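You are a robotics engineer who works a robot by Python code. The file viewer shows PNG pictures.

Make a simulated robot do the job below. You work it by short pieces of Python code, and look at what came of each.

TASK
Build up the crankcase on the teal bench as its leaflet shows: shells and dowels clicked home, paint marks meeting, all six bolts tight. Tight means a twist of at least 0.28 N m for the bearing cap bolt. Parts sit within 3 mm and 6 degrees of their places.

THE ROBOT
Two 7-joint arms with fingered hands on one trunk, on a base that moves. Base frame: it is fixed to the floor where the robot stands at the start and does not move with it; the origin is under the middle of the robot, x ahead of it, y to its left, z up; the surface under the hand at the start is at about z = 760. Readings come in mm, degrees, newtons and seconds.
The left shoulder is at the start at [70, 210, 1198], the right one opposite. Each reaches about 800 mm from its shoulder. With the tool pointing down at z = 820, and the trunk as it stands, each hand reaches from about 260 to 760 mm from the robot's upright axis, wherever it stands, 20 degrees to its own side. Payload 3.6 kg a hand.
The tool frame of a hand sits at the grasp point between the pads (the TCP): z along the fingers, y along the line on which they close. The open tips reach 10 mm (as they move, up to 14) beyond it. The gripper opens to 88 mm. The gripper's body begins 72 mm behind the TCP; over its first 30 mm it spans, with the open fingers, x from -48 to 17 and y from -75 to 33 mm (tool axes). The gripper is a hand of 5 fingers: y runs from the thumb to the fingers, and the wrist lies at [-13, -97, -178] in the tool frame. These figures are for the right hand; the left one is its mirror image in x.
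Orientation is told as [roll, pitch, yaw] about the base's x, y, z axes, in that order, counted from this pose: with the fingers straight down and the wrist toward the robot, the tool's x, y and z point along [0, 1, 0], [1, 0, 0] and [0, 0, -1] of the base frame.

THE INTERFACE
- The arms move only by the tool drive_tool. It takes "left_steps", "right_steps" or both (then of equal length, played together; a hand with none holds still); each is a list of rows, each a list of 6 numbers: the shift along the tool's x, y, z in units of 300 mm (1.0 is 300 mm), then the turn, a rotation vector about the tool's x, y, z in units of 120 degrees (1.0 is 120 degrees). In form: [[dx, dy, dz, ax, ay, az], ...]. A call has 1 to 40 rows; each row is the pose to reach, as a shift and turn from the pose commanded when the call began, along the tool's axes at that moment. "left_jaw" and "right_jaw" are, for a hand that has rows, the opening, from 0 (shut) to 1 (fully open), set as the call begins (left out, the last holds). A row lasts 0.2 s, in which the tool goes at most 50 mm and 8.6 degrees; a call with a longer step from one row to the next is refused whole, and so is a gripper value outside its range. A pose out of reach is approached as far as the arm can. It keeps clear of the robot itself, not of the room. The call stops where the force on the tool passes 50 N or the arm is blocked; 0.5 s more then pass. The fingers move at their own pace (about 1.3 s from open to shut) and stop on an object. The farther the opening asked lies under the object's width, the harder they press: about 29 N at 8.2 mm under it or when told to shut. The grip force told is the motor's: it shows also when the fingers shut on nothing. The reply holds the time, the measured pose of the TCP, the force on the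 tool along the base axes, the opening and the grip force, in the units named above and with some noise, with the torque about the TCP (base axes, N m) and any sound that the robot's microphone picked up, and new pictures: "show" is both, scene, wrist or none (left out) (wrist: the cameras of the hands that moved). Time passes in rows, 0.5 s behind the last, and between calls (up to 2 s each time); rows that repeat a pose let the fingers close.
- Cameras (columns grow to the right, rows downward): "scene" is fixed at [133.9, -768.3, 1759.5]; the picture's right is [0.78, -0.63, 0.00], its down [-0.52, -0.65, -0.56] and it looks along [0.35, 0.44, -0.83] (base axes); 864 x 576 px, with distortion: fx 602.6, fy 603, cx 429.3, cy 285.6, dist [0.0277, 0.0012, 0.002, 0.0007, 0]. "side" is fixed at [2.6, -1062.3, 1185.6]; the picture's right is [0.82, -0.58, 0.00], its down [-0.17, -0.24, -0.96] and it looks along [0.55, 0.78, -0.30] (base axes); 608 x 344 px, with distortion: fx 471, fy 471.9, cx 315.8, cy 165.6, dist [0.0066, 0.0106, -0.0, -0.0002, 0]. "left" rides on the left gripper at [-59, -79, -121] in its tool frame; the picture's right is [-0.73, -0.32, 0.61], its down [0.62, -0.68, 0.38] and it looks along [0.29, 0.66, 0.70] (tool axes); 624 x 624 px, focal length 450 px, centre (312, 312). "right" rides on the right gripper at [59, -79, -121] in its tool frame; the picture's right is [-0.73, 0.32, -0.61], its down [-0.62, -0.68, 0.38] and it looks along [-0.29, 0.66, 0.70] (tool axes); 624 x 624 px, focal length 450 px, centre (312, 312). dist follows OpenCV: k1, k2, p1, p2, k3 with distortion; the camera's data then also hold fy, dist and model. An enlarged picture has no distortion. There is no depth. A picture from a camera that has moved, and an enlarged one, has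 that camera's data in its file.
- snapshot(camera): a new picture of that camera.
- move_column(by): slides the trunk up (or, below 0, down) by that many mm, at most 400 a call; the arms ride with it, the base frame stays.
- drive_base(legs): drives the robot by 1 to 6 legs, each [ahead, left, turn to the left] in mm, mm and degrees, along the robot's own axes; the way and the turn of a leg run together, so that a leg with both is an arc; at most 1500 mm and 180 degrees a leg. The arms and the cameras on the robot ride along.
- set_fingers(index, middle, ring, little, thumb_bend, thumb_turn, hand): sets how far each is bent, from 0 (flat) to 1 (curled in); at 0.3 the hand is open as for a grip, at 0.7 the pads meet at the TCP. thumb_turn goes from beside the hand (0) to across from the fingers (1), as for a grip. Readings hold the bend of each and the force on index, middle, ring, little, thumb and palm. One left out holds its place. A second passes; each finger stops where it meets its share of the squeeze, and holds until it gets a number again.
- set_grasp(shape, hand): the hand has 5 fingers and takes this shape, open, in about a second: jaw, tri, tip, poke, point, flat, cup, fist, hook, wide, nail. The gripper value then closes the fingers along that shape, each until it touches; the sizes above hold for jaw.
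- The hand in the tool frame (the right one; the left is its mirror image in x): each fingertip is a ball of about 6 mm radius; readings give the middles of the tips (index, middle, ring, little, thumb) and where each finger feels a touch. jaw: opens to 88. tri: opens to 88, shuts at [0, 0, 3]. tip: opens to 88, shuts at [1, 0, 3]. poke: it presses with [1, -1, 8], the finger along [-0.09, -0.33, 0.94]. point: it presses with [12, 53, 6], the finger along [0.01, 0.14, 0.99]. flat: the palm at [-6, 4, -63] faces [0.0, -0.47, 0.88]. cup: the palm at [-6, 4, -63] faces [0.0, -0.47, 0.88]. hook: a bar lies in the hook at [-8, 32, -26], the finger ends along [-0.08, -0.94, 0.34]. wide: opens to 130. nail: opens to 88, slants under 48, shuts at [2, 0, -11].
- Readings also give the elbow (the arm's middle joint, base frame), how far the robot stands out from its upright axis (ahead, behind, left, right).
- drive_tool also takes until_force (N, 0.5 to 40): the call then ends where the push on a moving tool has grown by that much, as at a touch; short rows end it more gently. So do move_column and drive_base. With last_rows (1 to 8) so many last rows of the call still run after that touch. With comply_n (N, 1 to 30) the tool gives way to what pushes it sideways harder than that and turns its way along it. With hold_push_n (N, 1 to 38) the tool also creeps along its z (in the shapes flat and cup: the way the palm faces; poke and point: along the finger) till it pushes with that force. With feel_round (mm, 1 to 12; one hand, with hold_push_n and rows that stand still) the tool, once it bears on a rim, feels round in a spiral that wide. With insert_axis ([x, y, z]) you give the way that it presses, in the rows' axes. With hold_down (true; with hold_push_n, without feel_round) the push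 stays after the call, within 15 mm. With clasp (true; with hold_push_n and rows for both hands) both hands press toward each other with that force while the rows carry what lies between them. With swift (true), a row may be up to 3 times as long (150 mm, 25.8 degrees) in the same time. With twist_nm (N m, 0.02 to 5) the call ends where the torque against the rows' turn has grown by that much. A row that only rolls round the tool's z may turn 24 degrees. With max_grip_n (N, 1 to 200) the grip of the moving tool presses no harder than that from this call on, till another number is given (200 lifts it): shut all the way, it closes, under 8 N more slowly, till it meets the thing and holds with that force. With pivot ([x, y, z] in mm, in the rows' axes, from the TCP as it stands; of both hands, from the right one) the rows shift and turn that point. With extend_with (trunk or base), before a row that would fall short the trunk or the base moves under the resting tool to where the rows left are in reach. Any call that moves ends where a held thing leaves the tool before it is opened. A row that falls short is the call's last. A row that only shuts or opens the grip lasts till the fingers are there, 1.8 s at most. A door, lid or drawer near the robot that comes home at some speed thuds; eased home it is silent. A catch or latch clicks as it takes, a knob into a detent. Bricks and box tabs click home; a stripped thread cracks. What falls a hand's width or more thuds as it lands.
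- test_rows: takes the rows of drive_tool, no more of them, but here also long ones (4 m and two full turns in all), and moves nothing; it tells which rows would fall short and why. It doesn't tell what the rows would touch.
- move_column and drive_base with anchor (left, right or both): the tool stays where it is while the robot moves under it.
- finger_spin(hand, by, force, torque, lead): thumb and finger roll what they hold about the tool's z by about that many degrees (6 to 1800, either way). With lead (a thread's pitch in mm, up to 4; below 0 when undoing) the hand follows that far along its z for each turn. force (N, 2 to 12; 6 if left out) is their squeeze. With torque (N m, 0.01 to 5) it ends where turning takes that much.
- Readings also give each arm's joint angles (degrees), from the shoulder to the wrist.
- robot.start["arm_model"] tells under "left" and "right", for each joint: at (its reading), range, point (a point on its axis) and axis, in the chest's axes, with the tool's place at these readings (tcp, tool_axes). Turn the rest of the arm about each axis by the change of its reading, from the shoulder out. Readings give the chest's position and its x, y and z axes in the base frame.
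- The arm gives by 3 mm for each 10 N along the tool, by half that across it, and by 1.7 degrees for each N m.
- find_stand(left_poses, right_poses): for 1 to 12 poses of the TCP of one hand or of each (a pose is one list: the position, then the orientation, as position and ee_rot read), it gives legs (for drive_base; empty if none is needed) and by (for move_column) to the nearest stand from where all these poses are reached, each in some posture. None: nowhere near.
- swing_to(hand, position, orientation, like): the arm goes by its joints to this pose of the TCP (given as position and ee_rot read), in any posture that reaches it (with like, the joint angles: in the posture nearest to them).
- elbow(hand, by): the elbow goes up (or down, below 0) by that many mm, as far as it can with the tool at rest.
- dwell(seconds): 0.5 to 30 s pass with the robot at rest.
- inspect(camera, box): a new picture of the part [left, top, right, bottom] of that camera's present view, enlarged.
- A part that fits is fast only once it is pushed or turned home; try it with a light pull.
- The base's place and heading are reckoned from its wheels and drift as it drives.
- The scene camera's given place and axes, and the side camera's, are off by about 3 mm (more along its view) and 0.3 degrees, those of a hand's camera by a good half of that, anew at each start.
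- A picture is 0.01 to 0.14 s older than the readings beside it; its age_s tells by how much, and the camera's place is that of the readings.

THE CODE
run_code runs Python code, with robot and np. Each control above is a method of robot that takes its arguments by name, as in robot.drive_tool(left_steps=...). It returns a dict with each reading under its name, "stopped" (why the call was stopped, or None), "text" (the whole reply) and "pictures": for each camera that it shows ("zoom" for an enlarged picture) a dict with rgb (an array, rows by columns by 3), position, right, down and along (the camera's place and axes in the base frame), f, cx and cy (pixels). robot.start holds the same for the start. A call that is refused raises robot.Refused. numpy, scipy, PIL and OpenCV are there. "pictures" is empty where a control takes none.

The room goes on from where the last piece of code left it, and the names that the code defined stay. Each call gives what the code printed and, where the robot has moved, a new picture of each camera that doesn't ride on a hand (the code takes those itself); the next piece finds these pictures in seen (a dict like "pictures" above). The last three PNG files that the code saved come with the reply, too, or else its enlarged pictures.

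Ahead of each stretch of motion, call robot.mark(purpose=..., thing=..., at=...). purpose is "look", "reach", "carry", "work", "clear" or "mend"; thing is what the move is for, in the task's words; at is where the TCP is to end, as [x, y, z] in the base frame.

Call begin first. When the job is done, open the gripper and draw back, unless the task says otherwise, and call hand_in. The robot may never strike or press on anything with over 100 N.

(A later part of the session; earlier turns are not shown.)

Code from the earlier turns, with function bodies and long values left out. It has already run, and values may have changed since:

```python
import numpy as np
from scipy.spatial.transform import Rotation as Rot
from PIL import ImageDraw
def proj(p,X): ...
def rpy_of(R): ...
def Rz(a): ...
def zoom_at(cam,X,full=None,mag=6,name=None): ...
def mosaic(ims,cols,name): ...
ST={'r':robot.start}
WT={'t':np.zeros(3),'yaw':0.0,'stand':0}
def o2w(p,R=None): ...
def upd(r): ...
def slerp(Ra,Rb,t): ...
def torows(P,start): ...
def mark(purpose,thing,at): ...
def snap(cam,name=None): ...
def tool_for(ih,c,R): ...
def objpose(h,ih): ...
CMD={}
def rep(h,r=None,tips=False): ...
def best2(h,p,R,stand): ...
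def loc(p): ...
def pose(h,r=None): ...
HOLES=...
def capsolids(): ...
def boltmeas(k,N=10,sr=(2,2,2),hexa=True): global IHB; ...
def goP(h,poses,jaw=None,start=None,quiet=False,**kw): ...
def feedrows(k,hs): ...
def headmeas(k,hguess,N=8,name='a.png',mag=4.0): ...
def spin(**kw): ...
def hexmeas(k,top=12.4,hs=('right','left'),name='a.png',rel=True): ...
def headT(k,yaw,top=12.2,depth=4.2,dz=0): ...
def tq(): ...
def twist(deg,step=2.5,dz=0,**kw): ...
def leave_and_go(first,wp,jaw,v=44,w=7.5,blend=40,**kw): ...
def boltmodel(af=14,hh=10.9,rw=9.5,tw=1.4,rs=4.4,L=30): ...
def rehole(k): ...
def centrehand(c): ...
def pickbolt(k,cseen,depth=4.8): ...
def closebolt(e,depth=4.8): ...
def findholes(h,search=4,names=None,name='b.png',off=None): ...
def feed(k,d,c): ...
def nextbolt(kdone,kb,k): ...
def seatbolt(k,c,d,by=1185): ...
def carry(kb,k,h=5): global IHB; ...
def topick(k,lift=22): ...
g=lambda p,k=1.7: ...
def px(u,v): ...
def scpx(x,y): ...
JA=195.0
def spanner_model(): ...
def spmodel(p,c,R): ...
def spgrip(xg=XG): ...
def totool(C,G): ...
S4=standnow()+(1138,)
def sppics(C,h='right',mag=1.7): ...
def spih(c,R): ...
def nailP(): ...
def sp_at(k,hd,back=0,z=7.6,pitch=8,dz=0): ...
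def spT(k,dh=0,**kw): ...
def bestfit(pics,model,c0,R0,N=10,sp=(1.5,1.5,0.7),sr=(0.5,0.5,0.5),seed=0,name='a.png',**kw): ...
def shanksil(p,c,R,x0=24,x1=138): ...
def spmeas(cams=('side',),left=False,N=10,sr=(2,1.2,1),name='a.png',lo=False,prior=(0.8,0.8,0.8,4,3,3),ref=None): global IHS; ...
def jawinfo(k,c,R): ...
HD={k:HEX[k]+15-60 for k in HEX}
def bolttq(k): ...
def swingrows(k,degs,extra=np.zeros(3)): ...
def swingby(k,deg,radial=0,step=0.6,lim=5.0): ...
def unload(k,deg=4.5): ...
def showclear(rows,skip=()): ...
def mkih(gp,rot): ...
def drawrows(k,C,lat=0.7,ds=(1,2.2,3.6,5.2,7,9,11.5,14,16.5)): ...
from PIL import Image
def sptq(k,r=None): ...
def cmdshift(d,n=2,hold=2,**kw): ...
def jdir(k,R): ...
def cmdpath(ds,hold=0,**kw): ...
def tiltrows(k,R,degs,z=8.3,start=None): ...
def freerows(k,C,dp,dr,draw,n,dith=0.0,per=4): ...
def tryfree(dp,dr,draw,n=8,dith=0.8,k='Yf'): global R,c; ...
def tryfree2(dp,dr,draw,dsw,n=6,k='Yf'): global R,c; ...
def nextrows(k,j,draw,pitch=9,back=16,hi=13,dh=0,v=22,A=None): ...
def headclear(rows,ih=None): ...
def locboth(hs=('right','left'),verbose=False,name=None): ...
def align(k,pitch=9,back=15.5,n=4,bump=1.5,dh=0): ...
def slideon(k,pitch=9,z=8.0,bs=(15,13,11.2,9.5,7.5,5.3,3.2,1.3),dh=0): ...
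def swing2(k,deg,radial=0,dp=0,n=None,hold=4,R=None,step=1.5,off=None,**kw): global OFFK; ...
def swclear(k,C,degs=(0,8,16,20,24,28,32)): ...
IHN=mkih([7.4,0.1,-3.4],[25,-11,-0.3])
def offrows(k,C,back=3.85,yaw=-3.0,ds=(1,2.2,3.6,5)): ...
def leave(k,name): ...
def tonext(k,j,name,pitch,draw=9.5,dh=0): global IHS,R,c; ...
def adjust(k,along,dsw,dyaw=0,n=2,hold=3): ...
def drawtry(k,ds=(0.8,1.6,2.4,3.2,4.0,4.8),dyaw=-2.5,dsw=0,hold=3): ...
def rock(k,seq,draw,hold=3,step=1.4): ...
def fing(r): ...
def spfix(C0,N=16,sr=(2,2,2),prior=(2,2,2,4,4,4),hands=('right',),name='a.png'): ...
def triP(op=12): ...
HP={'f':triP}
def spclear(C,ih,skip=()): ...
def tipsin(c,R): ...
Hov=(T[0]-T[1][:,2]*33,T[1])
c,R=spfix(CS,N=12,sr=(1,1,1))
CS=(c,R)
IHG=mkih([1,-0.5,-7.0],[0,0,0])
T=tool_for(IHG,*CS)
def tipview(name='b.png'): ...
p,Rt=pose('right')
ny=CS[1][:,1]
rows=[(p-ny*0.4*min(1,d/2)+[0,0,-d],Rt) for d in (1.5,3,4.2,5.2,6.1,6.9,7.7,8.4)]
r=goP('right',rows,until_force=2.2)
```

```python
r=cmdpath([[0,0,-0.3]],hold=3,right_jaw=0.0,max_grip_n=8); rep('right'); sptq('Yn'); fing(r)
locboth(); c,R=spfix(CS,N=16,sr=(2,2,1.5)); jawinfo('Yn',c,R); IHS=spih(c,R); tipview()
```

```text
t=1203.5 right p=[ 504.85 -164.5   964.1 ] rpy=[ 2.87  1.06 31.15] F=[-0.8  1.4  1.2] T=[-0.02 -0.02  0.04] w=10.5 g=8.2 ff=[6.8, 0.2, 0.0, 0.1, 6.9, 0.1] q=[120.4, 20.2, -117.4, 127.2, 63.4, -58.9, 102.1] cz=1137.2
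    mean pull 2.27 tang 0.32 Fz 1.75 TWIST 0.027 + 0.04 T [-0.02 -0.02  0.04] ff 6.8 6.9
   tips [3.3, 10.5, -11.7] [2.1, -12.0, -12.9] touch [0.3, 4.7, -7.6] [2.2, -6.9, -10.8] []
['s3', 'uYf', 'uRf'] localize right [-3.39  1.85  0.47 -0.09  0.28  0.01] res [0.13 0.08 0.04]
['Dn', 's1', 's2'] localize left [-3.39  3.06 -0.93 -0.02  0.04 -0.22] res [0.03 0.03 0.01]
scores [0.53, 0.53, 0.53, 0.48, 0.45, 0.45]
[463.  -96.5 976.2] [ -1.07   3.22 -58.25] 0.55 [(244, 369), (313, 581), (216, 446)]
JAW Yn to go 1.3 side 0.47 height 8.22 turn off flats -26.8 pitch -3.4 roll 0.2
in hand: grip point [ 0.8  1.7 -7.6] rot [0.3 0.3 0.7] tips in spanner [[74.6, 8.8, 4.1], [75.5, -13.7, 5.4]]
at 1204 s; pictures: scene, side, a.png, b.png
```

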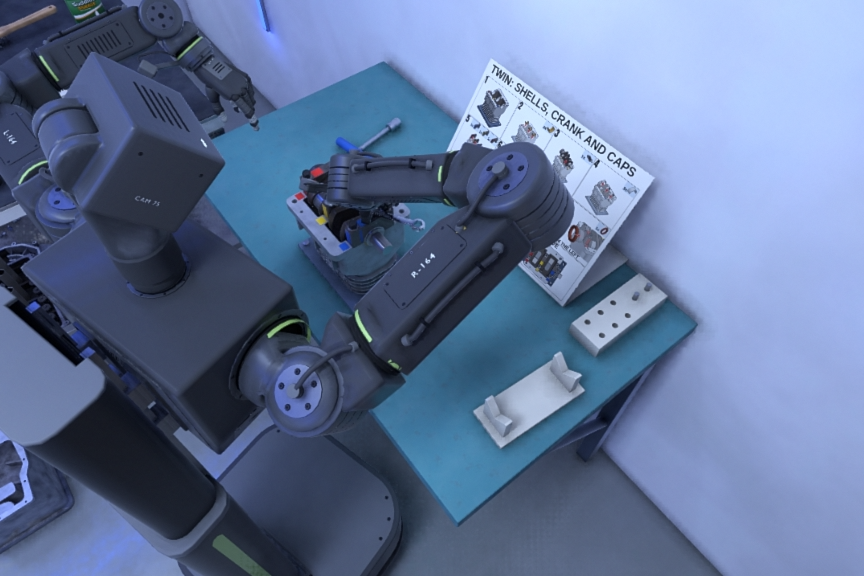

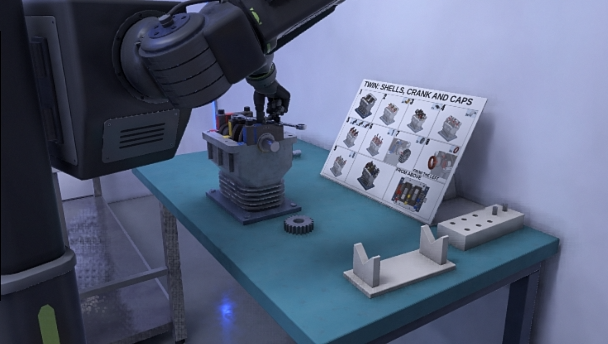

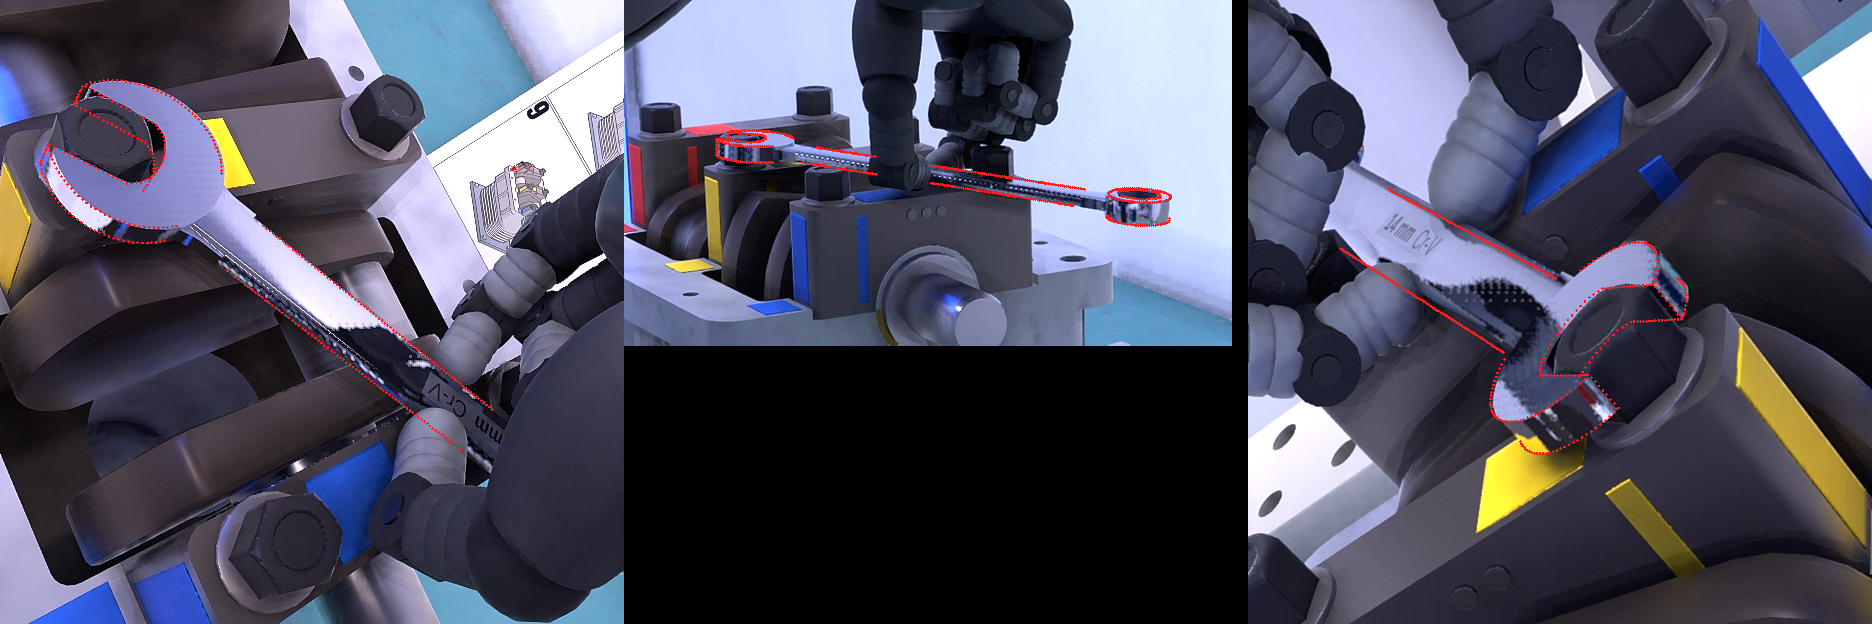

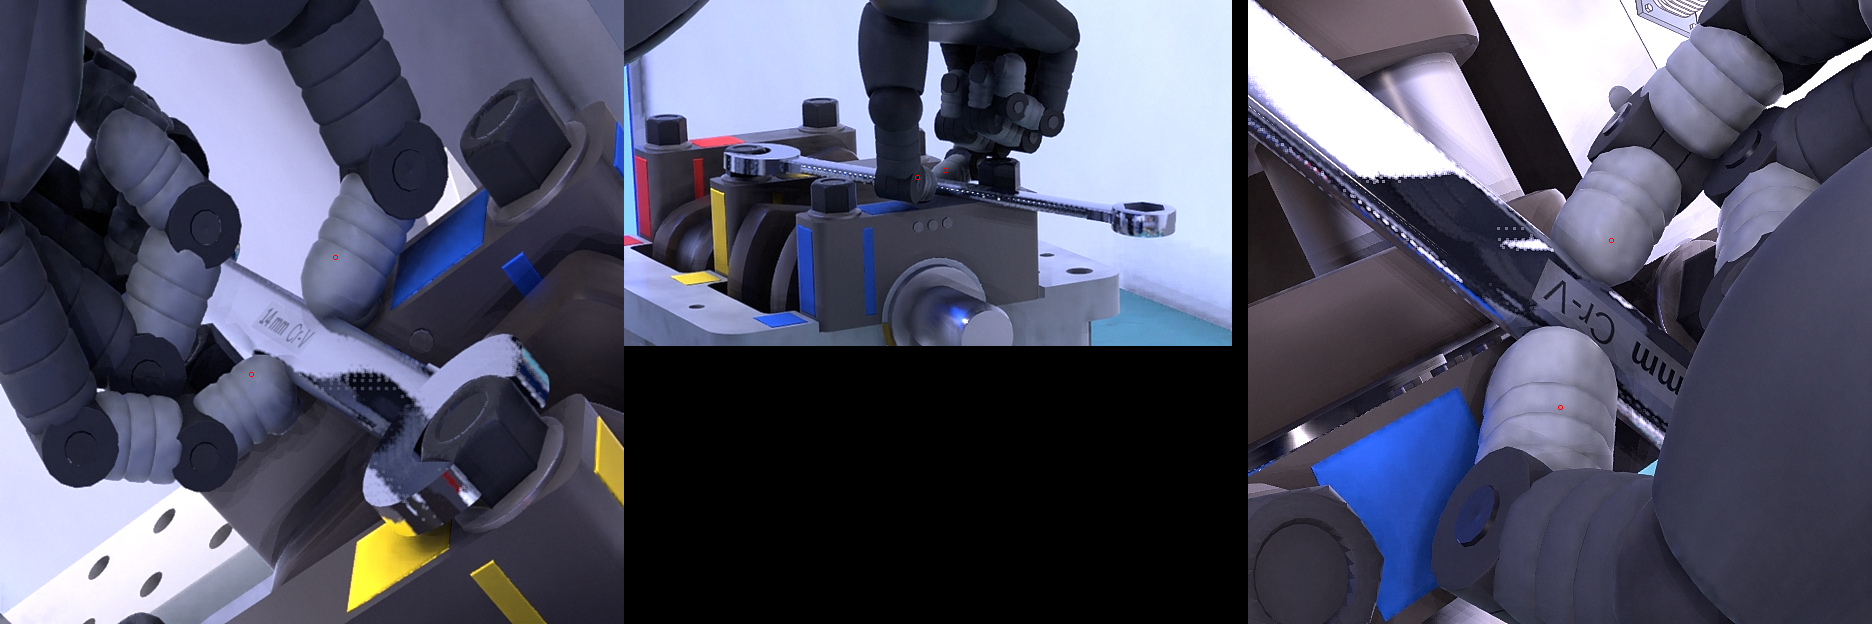

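```python
OFFK=(o2w(*CMD['right'])[0]-pose('right')[0])*[1,1,0]
mark('mend','free the spanner jaw on the yellow cap near bolt',tuple(pose('right')[0]+[0,0,16]))
def tilt(k,degs,draw=0,hold=3):
    p,Rt=o2w(*CMD['right']); j,u,tn=jdir(k,R); ax=np.cross([0,0,1],j); X=HOLES[k]+[0,0,8.3]+OFFK; rows=[]
    for i,a in enumerate(degs):
        Q=Rot.from_rotvec(np.radians(a)*ax).as_matrix(); rows.append((X+Q@(p-X)-j*draw*(i+1)/len(degs),Q@Rt))
    r=goP('right',rows+[rows[-1]]*hold,start=(p,Rt),quiet=True); sptq(k); fing(r)
tilt('Yn',[1,2.5,4.5,7,9.5,11.4],draw=0.5)
c,R=spmeas(cams=('side',),left=True,lo=True,N=16,sr=(2,2,2),prior=(2,2,2,4,4,4)); jawinfo('Yn',c,R)
```

```text
mean pull -0.45 tang -0.23 Fz -1.0 TWIST -0.02 + 0.05 T [0.   0.01 0.05] ff 7.0 6.4
   tips [2.4, 8.9, -10.1] [1.6, -11.0, -12.2] touch [1.8, 5.0, -8.7] [3.1, -6.7, -9.5] []
['s3', 's4', 'uYf', 'uRf'] localize right [-1.76  1.76  1.15 -0.05  0.39 -0.04] res [0.08 0.05 0.13 0.02]
['Dn', 's1', 's2'] localize left [-3.18  2.79 -1.01 -0.01  0.04 -0.25] res [0.02 0.01 0.01]
scores [0.5, 0.46, 0.44, 0.42, 0.42, 0.4]
[463.3 -97.5 977.9] [  1.98  -6.79 -58.55] 0.5 [(234, 366), (219, 539), (216, 420)]
in hand: grip point [ 0.6  0.7 -6.7] rot [0.3 1.4 0.8] tips in spanner [[75.2, 8.3, 3.3], [75.7, -11.6, 5.5]]
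JAW Yn to go 2.3 side -0.03 height 9.14 turn off flats -27.0 pitch 7.1 roll -0.1
at 1206 s; pictures: scene, side, a.png
```

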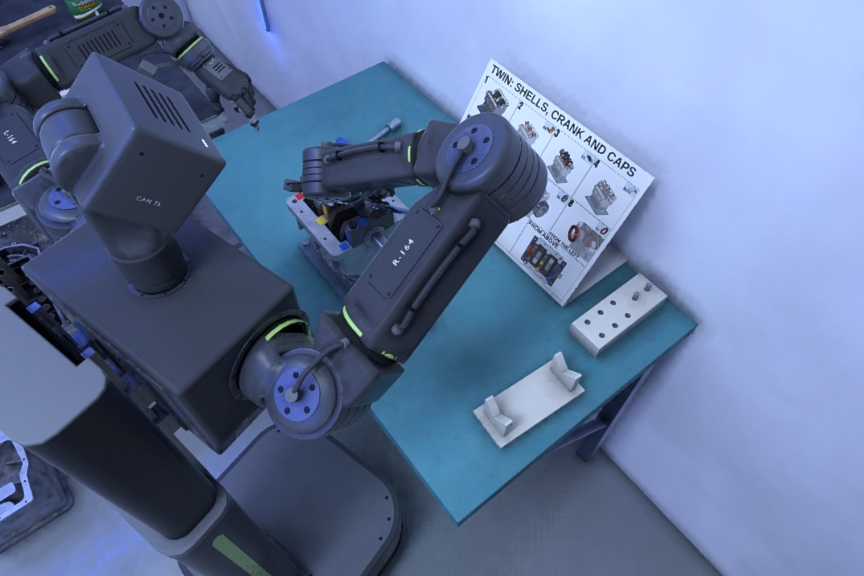

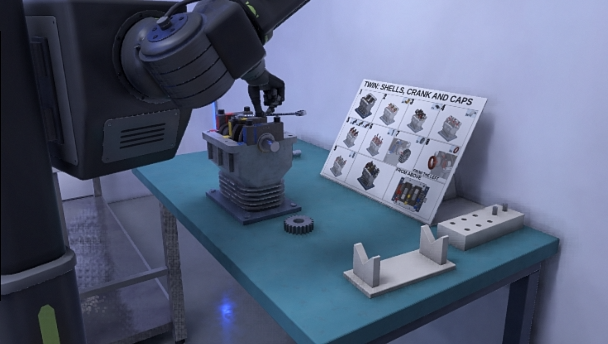

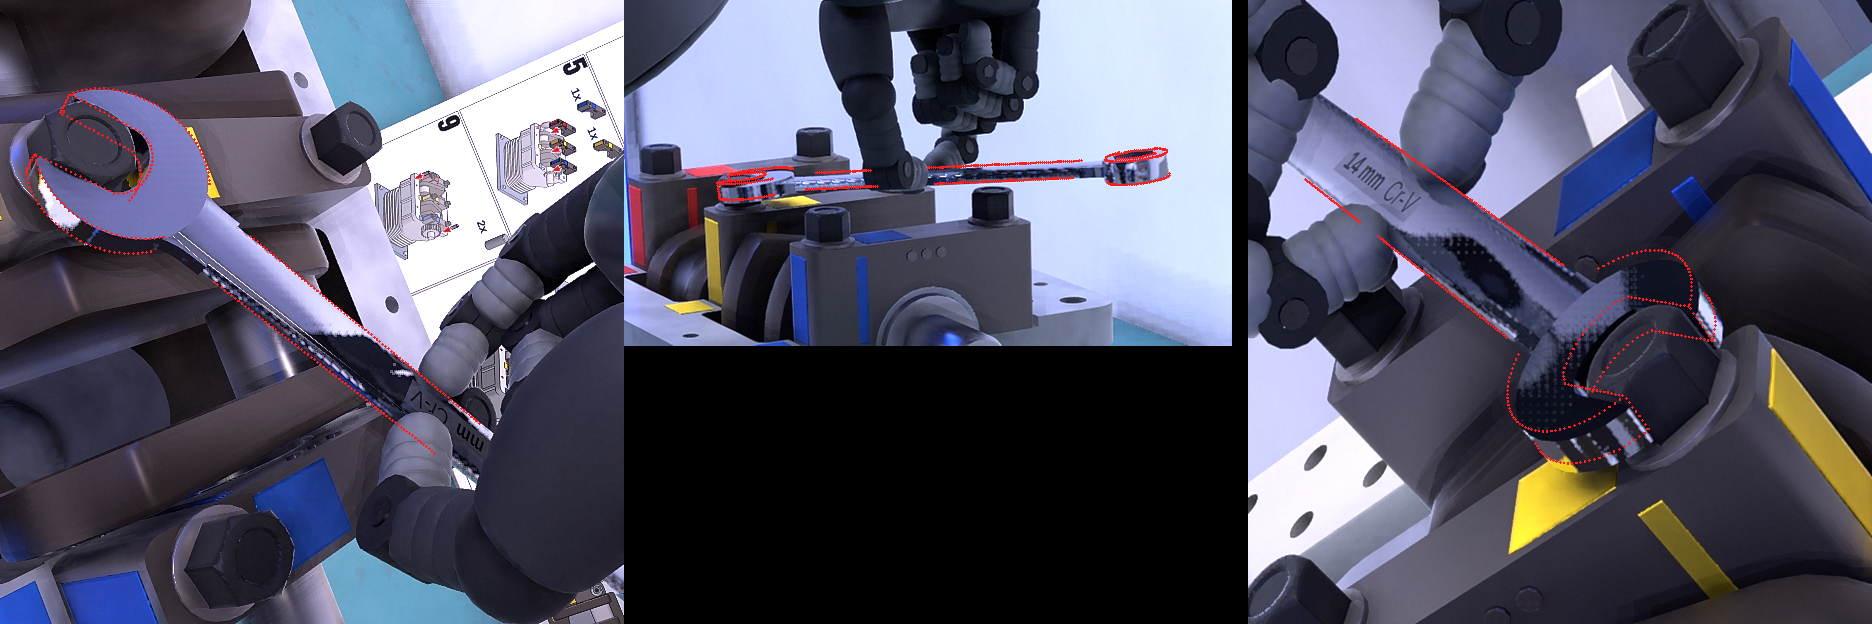

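```python
mark('clear','spanner off the yellow cap near bolt',tuple(pose('right')[0]-jdir('Yn',R)[0]*5))
j=drawtry('Yn',ds=(1,2.2,3.6,5),dyaw=-1.0,hold=0)
F=Rz(WT['yaw'])@np.array(ST['r']['right_force']); print('pull',F@j)
c,R=spmeas(cams=('side',),left=True,lo=True,N=16,sr=(2,2,2),prior=(2,2,2,4,4,4)); jawinfo('Yn',c,R)
```

```text
single pull 1.56 tang -0.13 Fz -1.1 TWIST -0.012 + 0.02 T [-0.03  0.01  0.02] ff 7.5 6.3
   tips [2.4, 8.9, -10.1] [2.6, -11.2, -11.9] touch [2.1, 5.0, -9.0] [3.0, -7.0, -10.2] []
pull 1.5477250285245112
['s3', 's4', 'uYf'] localize right [-2.95  1.06  0.07 -0.07  0.4  -0.11] res [0.06 0.08 0.15]
['Dn', 's1', 's2'] localize left [-2.62  2.29 -0.28 -0.09  0.04 -0.13] res [0.03 0.03 0.01]
scores [0.51, 0.45, 0.44, 0.43, 0.41, 0.41]
[466.2 -99.8 976.7] [  3.77  -6.38 -58.66] 0.51 [(137, 371), (311, 564), (259, 427)]
in hand: grip point [ 2.   0.5 -5.7] rot [2.3 1.9 1.6] tips in spanner [[76.7, 8.6, 4.0], [75.9, -11.4, 6.6]]
JAW Yn to go 5.9 side 0.35 height 7.96 turn off flats -27.2 pitch 7.1 roll -2.0
at 1207 s; pictures: scene, side, a.png
```

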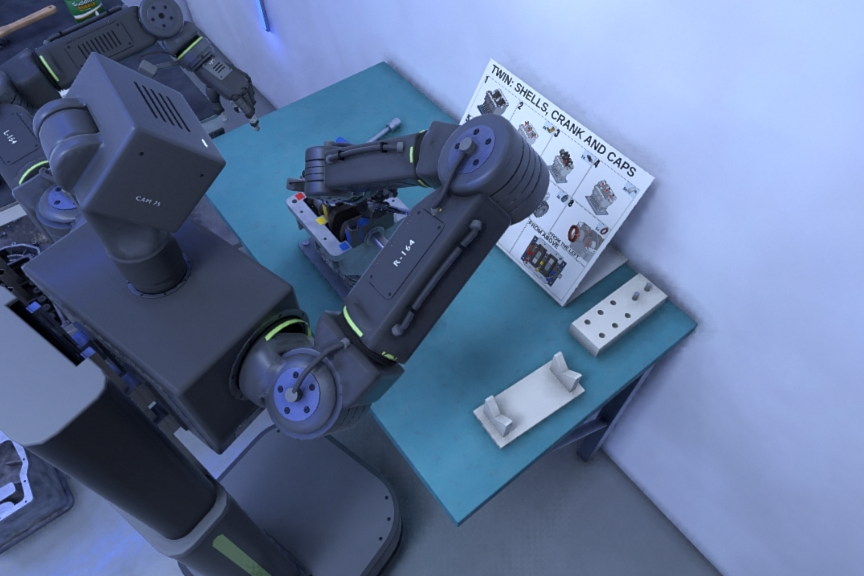

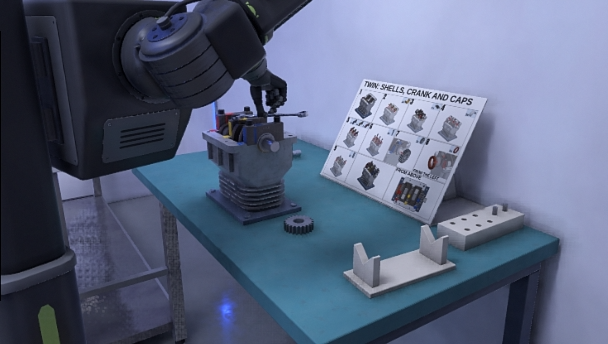

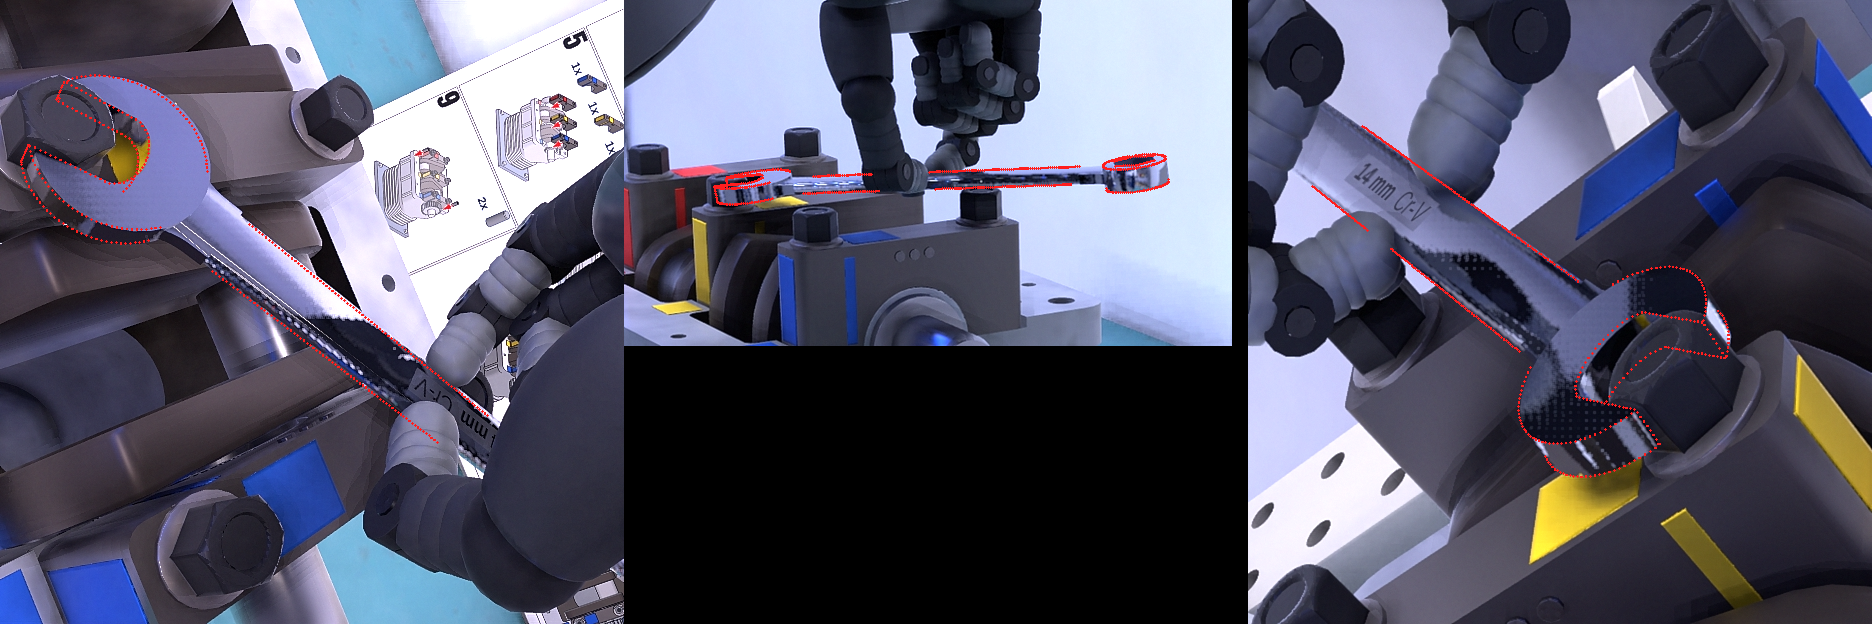

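```python
def tonext(k,j,name,pitch,draw=9.5,dh=0,ih=None,back=19,dz=4,hi=16,ref=None):
    global IHS,c,R
    IHS=ih or IHN; rows=nextrows(k,j,draw,pitch,back=back,dh=dh,hi=hi)[:-3]; B=spT(k,dh=dh,back=back,pitch=pitch,z=8)
    rows+=[(B[0]+[0,0,dz+(hi-dz)*s],B[1]) for s in (0.5,0.15,0)]
    print('clear',min(min(spclear((p+Rt@IHS[0],Rt@IHS[1]),IHS)) for p,Rt in rows[4:]))
    t=robot.test_rows(right_steps=torows(rows,o2w(*CMD['right'])))['text']; print(t[:60]); assert t.startswith('every row')
    mark('carry','spanner to the '+name,tuple(rows[-1][0]))
    r=goP('right',rows,start=o2w(*CMD['right'])); fing(r)
    c,R=spmeas(cams=('side',),left=True,lo=True,N=24,sr=(4,2,2),prior=(2,2,2,8,4,4)); jawinfo(k,c,R)
IHN=mkih([1.5,0.5,-6],[6,1.5,0.5])
tonext('Rn',j,'red cap near bolt',10)
```

```text
clear (7.9, 'hBf')
every row is in reach
right fingertips at the last pose, as 
t=1210.4 right p=[547.05 -68.55 987.95] rpy=[-11.18   3.14  55.6 ] F=[-0.5 -0.3 -0.3] T=[-0.02  0.02  0.02] w=5.6 g=8.1 ff=[8.4, 0.1, 0.0, 0.1, 8.1, 0.1] q=[118.3, 5.1, -113.7, 100.5, 78.1, -52.9, 58.8] cz=1138.2
   tips [2.8, 8.6, -11.2] [4.3, -11.2, -11.1] touch [2.2, 3.5, -8.3] [1.2, -7.2, -4.0] []
['s3', 's4', 'uRn', 'uRf'] localize right [-1.15  1.8   0.81  0.06  0.18  0.  ] res [0.14 0.06 0.08 0.17]
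['Dn', 's1', 's2'] localize left [-2.58  2.18 -0.26 -0.09  0.04 -0.12] res [0.02 0.01 0.01]
scores [0.38, 0.36, 0.36, 0.35, 0.35, 0.35]
[483.3 -20.3 977. ] [ -0.42 -12.14 -35.94] 0.38 [(83, 363), (264, 573), (163, 380)]
in hand: grip point [ 1.8  1.8 -5.7] rot [ 2.4 -1.  -2.1] tips in spanner [[75.9, 6.9, 5.2], [75.1, -12.9, 6.0]]
JAW Rn to go 18.3 side 5.97 height 7.85 turn off flats -2.6 pitch 11.6 roll 3.5
at 1210 s; pictures: scene, side, a.png
```

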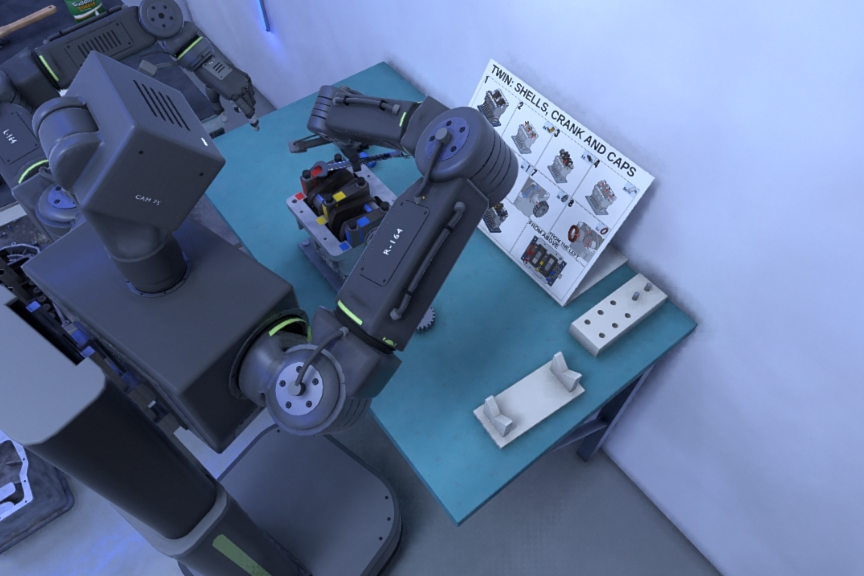

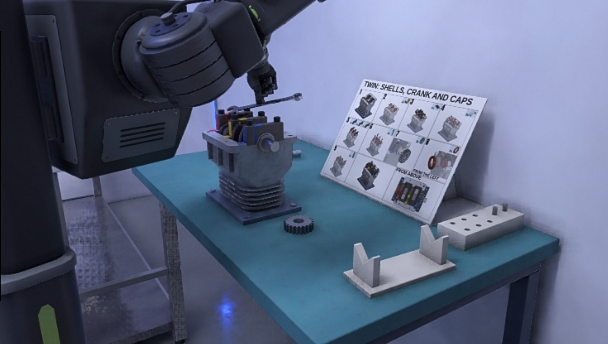

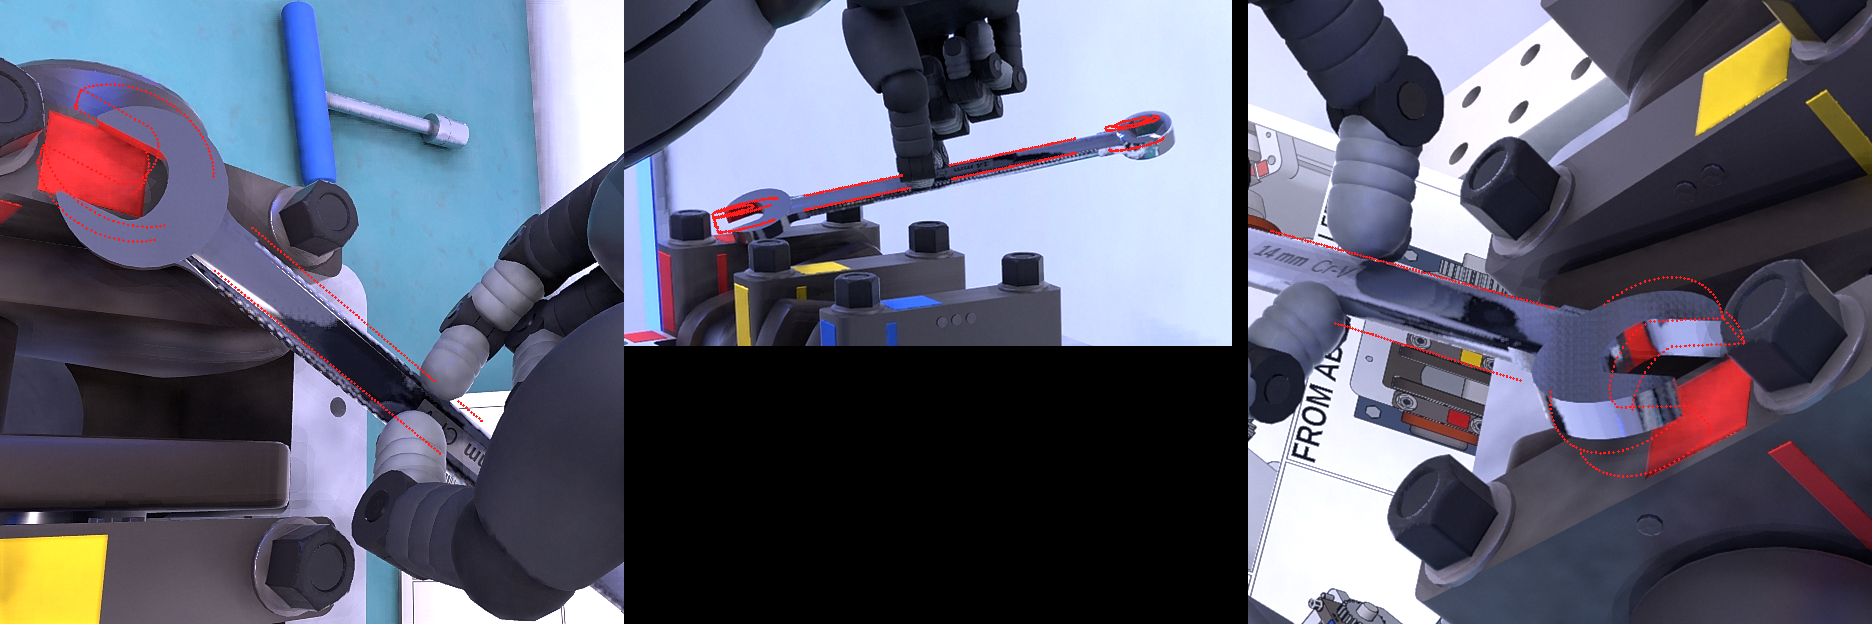

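```python
c,R=spmeas(cams=('side',),left=True,lo=False,N=30,sr=(5,3,2),prior=(3,3,3,10,6,6),ref=mkih([1.5,0,-4.8],[27,1,0])); jawinfo('Rn',c,R)
```

```text
scores [0.42, 0.38, 0.37, 0.32, 0.31, 0.31]
[484.4 -23.9 976.5] [ 23.58 -12.   -35.35] 0.44 [(134, 343), (254, 643), (217, 387)]
in hand: grip point [-1.1  0.3 -4.4] rot [26.5 -0.9 -1.5] tips in spanner [[73.0, 10.4, 2.4], [72.0, -7.4, 11.2]]
JAW Rn to go 20.8 side 3.11 height 6.97 turn off flats -2.9 pitch 17.6 roll -18.9
at 1210 s; pictures: a.png
```

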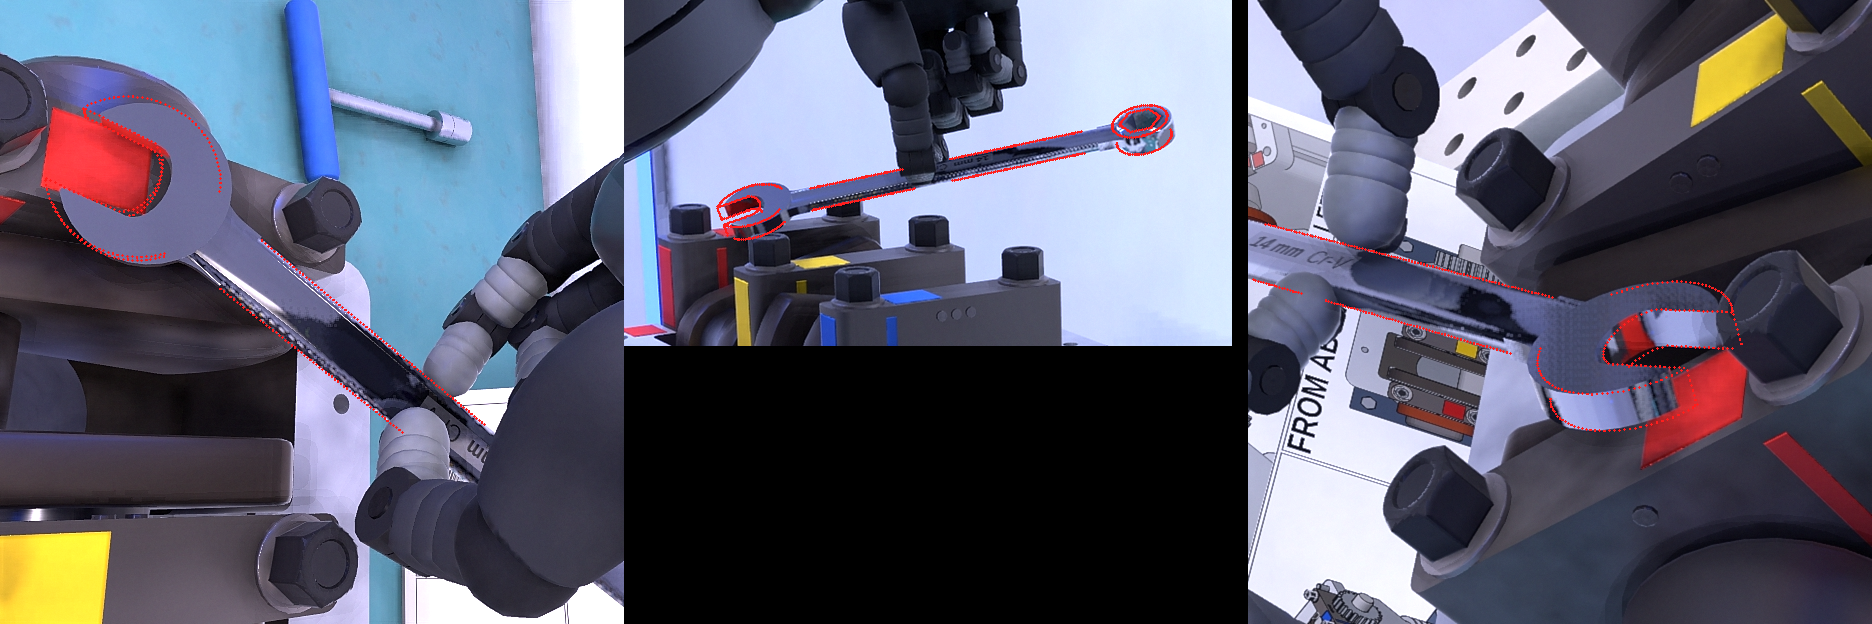

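```python
c,R=spmeas(cams=('side',),left=True,lo=False,N=30,sr=(2,2,1.5),prior=(3,3,3,10,6,6),ref=mkih([-2.8,0.3,-4.4],[26.5,-0.5,-1.5])); jawinfo('Rn',c,R)
```

```text
scores [0.63, 0.63, 0.63, 0.63, 0.63, 0.63]
[486.  -24.6 977. ] [ 23.63 -11.96 -35.65] 0.63 [(205, 339), (382, 645), (286, 394)]
in hand: grip point [-2.8  0.2 -4.5] rot [26.5 -0.9 -1.8] tips in spanner [[71.2, 10.3, 2.4], [70.3, -7.5, 11.2]]
JAW Rn to go 22.5 side 3.21 height 7.46 turn off flats -3.2 pitch 17.6 roll -19.0
at 1210 s; pictures: a.png
```

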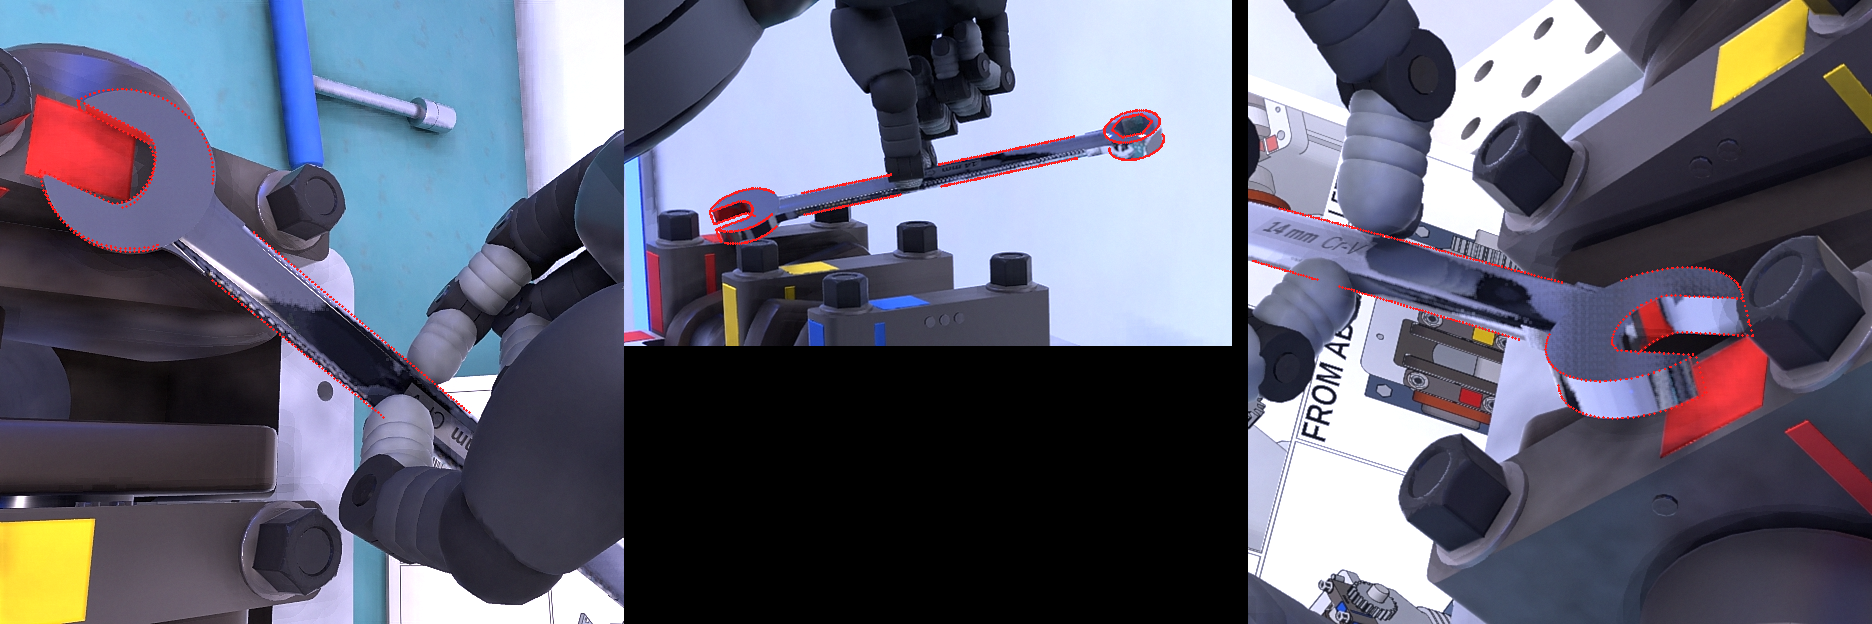

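```python
IHN=IHS
for k,pitch in (('Rn',9),('Rn',10.5),('Rf',5),('Bf',5),('Bn',7)):
    C0=sp_at(k,HD[k],pitch=pitch,z=8,back=2.5); cl=[];ms=[]
    for a in (0,8,16,20,24,28,32):
        Q=Rz(-a); X=HOLES[k]; Cc=(X+Q@(C0[0]-X),Q@C0[1]); cl.append(spclear(Cc,IHS,skip=('h'+k,)))
        if a in(0,32): b=best2('right',*tool_for(IHS,*Cc),S4); ms.append((round(float(b[0]),1),b[1].round(0).tolist()))
    print(k,pitch,'hand',min(x[0] for x in cl),'spanner',min(x[1] for x in cl),ms)
```

```text
Rn 9 hand (7.2, 'hRf') spanner (6.8, 'hYf') [(17.5, [118.0, -5.0, -116.0, 80.0, 111.0, -63.0, 34.0]), (16.6, [128.0, -6.0, -122.0, 91.0, 117.0, -62.0, 70.0])]
Rn 10.5 hand (8.7, 'hRf') spanner (9.0, 'hYf') [(16.9, [118.0, -6.0, -115.0, 81.0, -71.0, 64.0, -144.0]), (16.0, [128.0, -7.0, -121.0, 91.0, 116.0, -64.0, 70.0])]
Rf 5 hand (25.0, 'hYf') spanner (13.7, 'capR') [(12.9, [108.0, -9.0, -115.0, 54.0, 118.0, -68.0, 0.0]), (18.9, [119.0, -4.0, -124.0, 73.0, 120.0, -62.0, 40.0])]
Bf 5 hand (53.0, 'flange') spanner (13.6, 'capB') [(22.7, [122.0, 20.0, -124.0, 96.0, 112.0, -57.0, 20.0]), (19.7, [126.0, 25.0, -125.0, 108.0, 105.0, -61.0, 60.0])]
Bn 7 hand (6.6, 'hBf') spanner (8.5, 'capB') [(23.9, [127.0, 20.0, -123.0, 112.0, 106.0, -56.0, 38.0]), (21.2, [133.0, 21.0, -126.0, 122.0, 104.0, -59.0, 76.0])]
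at 1210 s; pictures: none, as the robot has not moved
```

```python
def align(k,pitch=9,back=15.5,n=4,bump=1.5,dh=0,up=None):
    A=objpose('right',IHS); B=sp_at(k,HD[k]+dh,back=back,pitch=pitch,z=8); j=Rz(HD[k]+dh+JA)[:,0]; up=0.6*bump if up is None else up
    rows=[]
    for u in np.linspace(1/n,1,n):
        s=0.5*u+0.5*(3*u*u-2*u**3); rows.append(tool_for(IHS,A[0]+(B[0]-A[0])*s-j*bump*np.sin(np.pi*u)+[0,0,up*np.sin(np.pi*u)],slerp(A[1],B[1],s)))
    return goP('right',rows)
mark('carry','spanner to the red cap near bolt',tuple(spT('Rn',back=15.5,pitch=9,z=8)[0]))
align('Rn',pitch=9,n=6,bump=1,up=3); fing(ST['r'])
c,R=spmeas(cams=('side',),left=True,lo=True,N=20,sr=(2,2,2),prior=(2,2,2,4,4,4)); jawinfo('Rn',c,R)
```

```text
t=1212.0 right p=[541.27 -67.86 983.66] rpy=[-8.22 24.11 54.97] F=[ 0.2  0.1 -0.7] T=[ 0.01  0.   -0.05] w=5.5 g=8.2 ff=[8.5, 0.1, 0.1, 0.0, 7.4, 0.1] q=[111.1, -2.0, -107.1, 79.5, 100.7, -70.8, 34.8] cz=1137.3
   tips [2.8, 8.6, -11.2] [3.4, -11.9, -10.1] touch [2.0, 4.5, -8.3] [1.2, -7.6, -4.1] []
['Df', 's4', 'uRn', 'uRf'] localize right [-1.62  2.4   1.79  0.01  0.02 -0.04] res [0.01 0.01 0.01 0.02]
['Dn', 's1', 's2'] localize left [-2.56  2.19 -0.24 -0.09  0.04 -0.15] res [0.02 0.01 0.01]
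scores [0.62, 0.61, 0.5, 0.46, 0.43, 0.43]
[477.4 -29.2 975.8] [  0.93 -10.62 -28.65] 0.62 [(221, 334), (311, 598), (292, 394)]
in hand: grip point [-3.7  0.9 -4.8] rot [25.7 -4.1  1.5] tips in spanner [[71.1, 10.1, 2.7], [69.9, -8.8, 10.7]]
JAW Rn to go 15.2 side -6.96 height 6.74 turn off flats 4.6 pitch 10.5 roll 1.9
at 1212 s; pictures: scene, side, a.png
```

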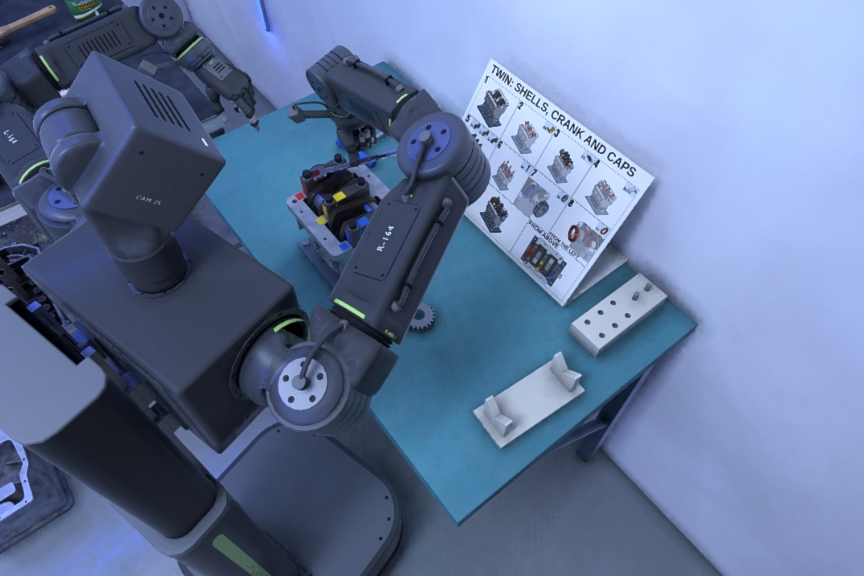

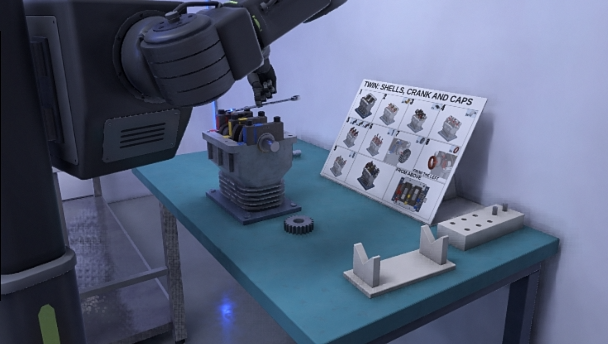

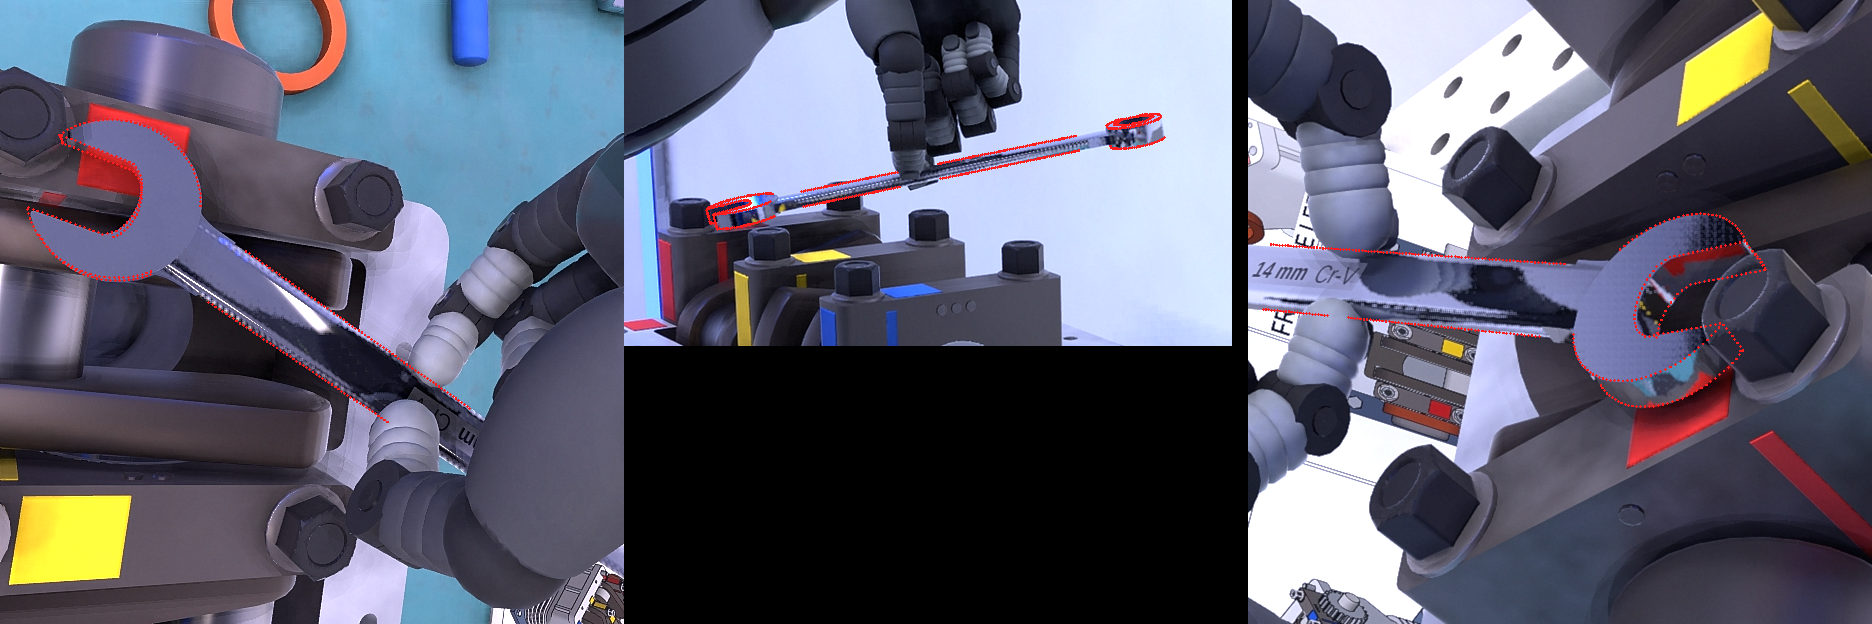

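```python
align('Rn',pitch=9,n=4,bump=2,back=16.5); fing(ST['r'])
c,R=spmeas(cams=('side',),left=True,lo=True,N=20,sr=(2,2,2),prior=(2,2,2,4,4,4)); jawinfo('Rn',c,R)
```

```text
t=1213.2 right p=[541.73 -68.37 982.53] rpy=[-5.97 22.95 51.32] F=[-0.6  0.8 -1.1] T=[ 0.02  0.   -0.04] w=5.1 g=7.9 ff=[7.9, 0.0, 0.0, 0.0, 7.8, 0.0] q=[109.9, -0.6, -106.0, 80.6, 99.2, -70.6, 39.9] cz=1136.9
   tips [2.6, 9.2, -10.1] [2.1, -9.5, -12.5] touch [1.8, 5.9, -8.7] [0.6, -5.8, -5.8] []
['Df', 's4', 'uRn'] localize right [-3.05  2.78  0.65 -0.01  0.01 -0.03] res [0.02 0.02 0.02]
['Dn', 's1', 's2'] localize left [-2.56  2.19 -0.24 -0.09  0.04 -0.15] res [0.02 0.01 0.01]
scores [0.59, 0.59, 0.59, 0.58, 0.58, 0.58]
[480.  -26.3 975.6] [ -7.81  -8.55 -30.76] 0.58 [(227, 341), (256, 586), (280, 381)]
in hand: grip point [-4.6  2.4 -5. ] rot [15.8 -5.   4. ] tips in spanner [[70.8, 8.6, 3.5], [70.2, -8.7, 10.9]]
JAW Rn to go 17.2 side -2.63 height 6.95 turn off flats 2.2 pitch 6.3 roll 9.7
at 1213 s; pictures: scene, side, a.png
```

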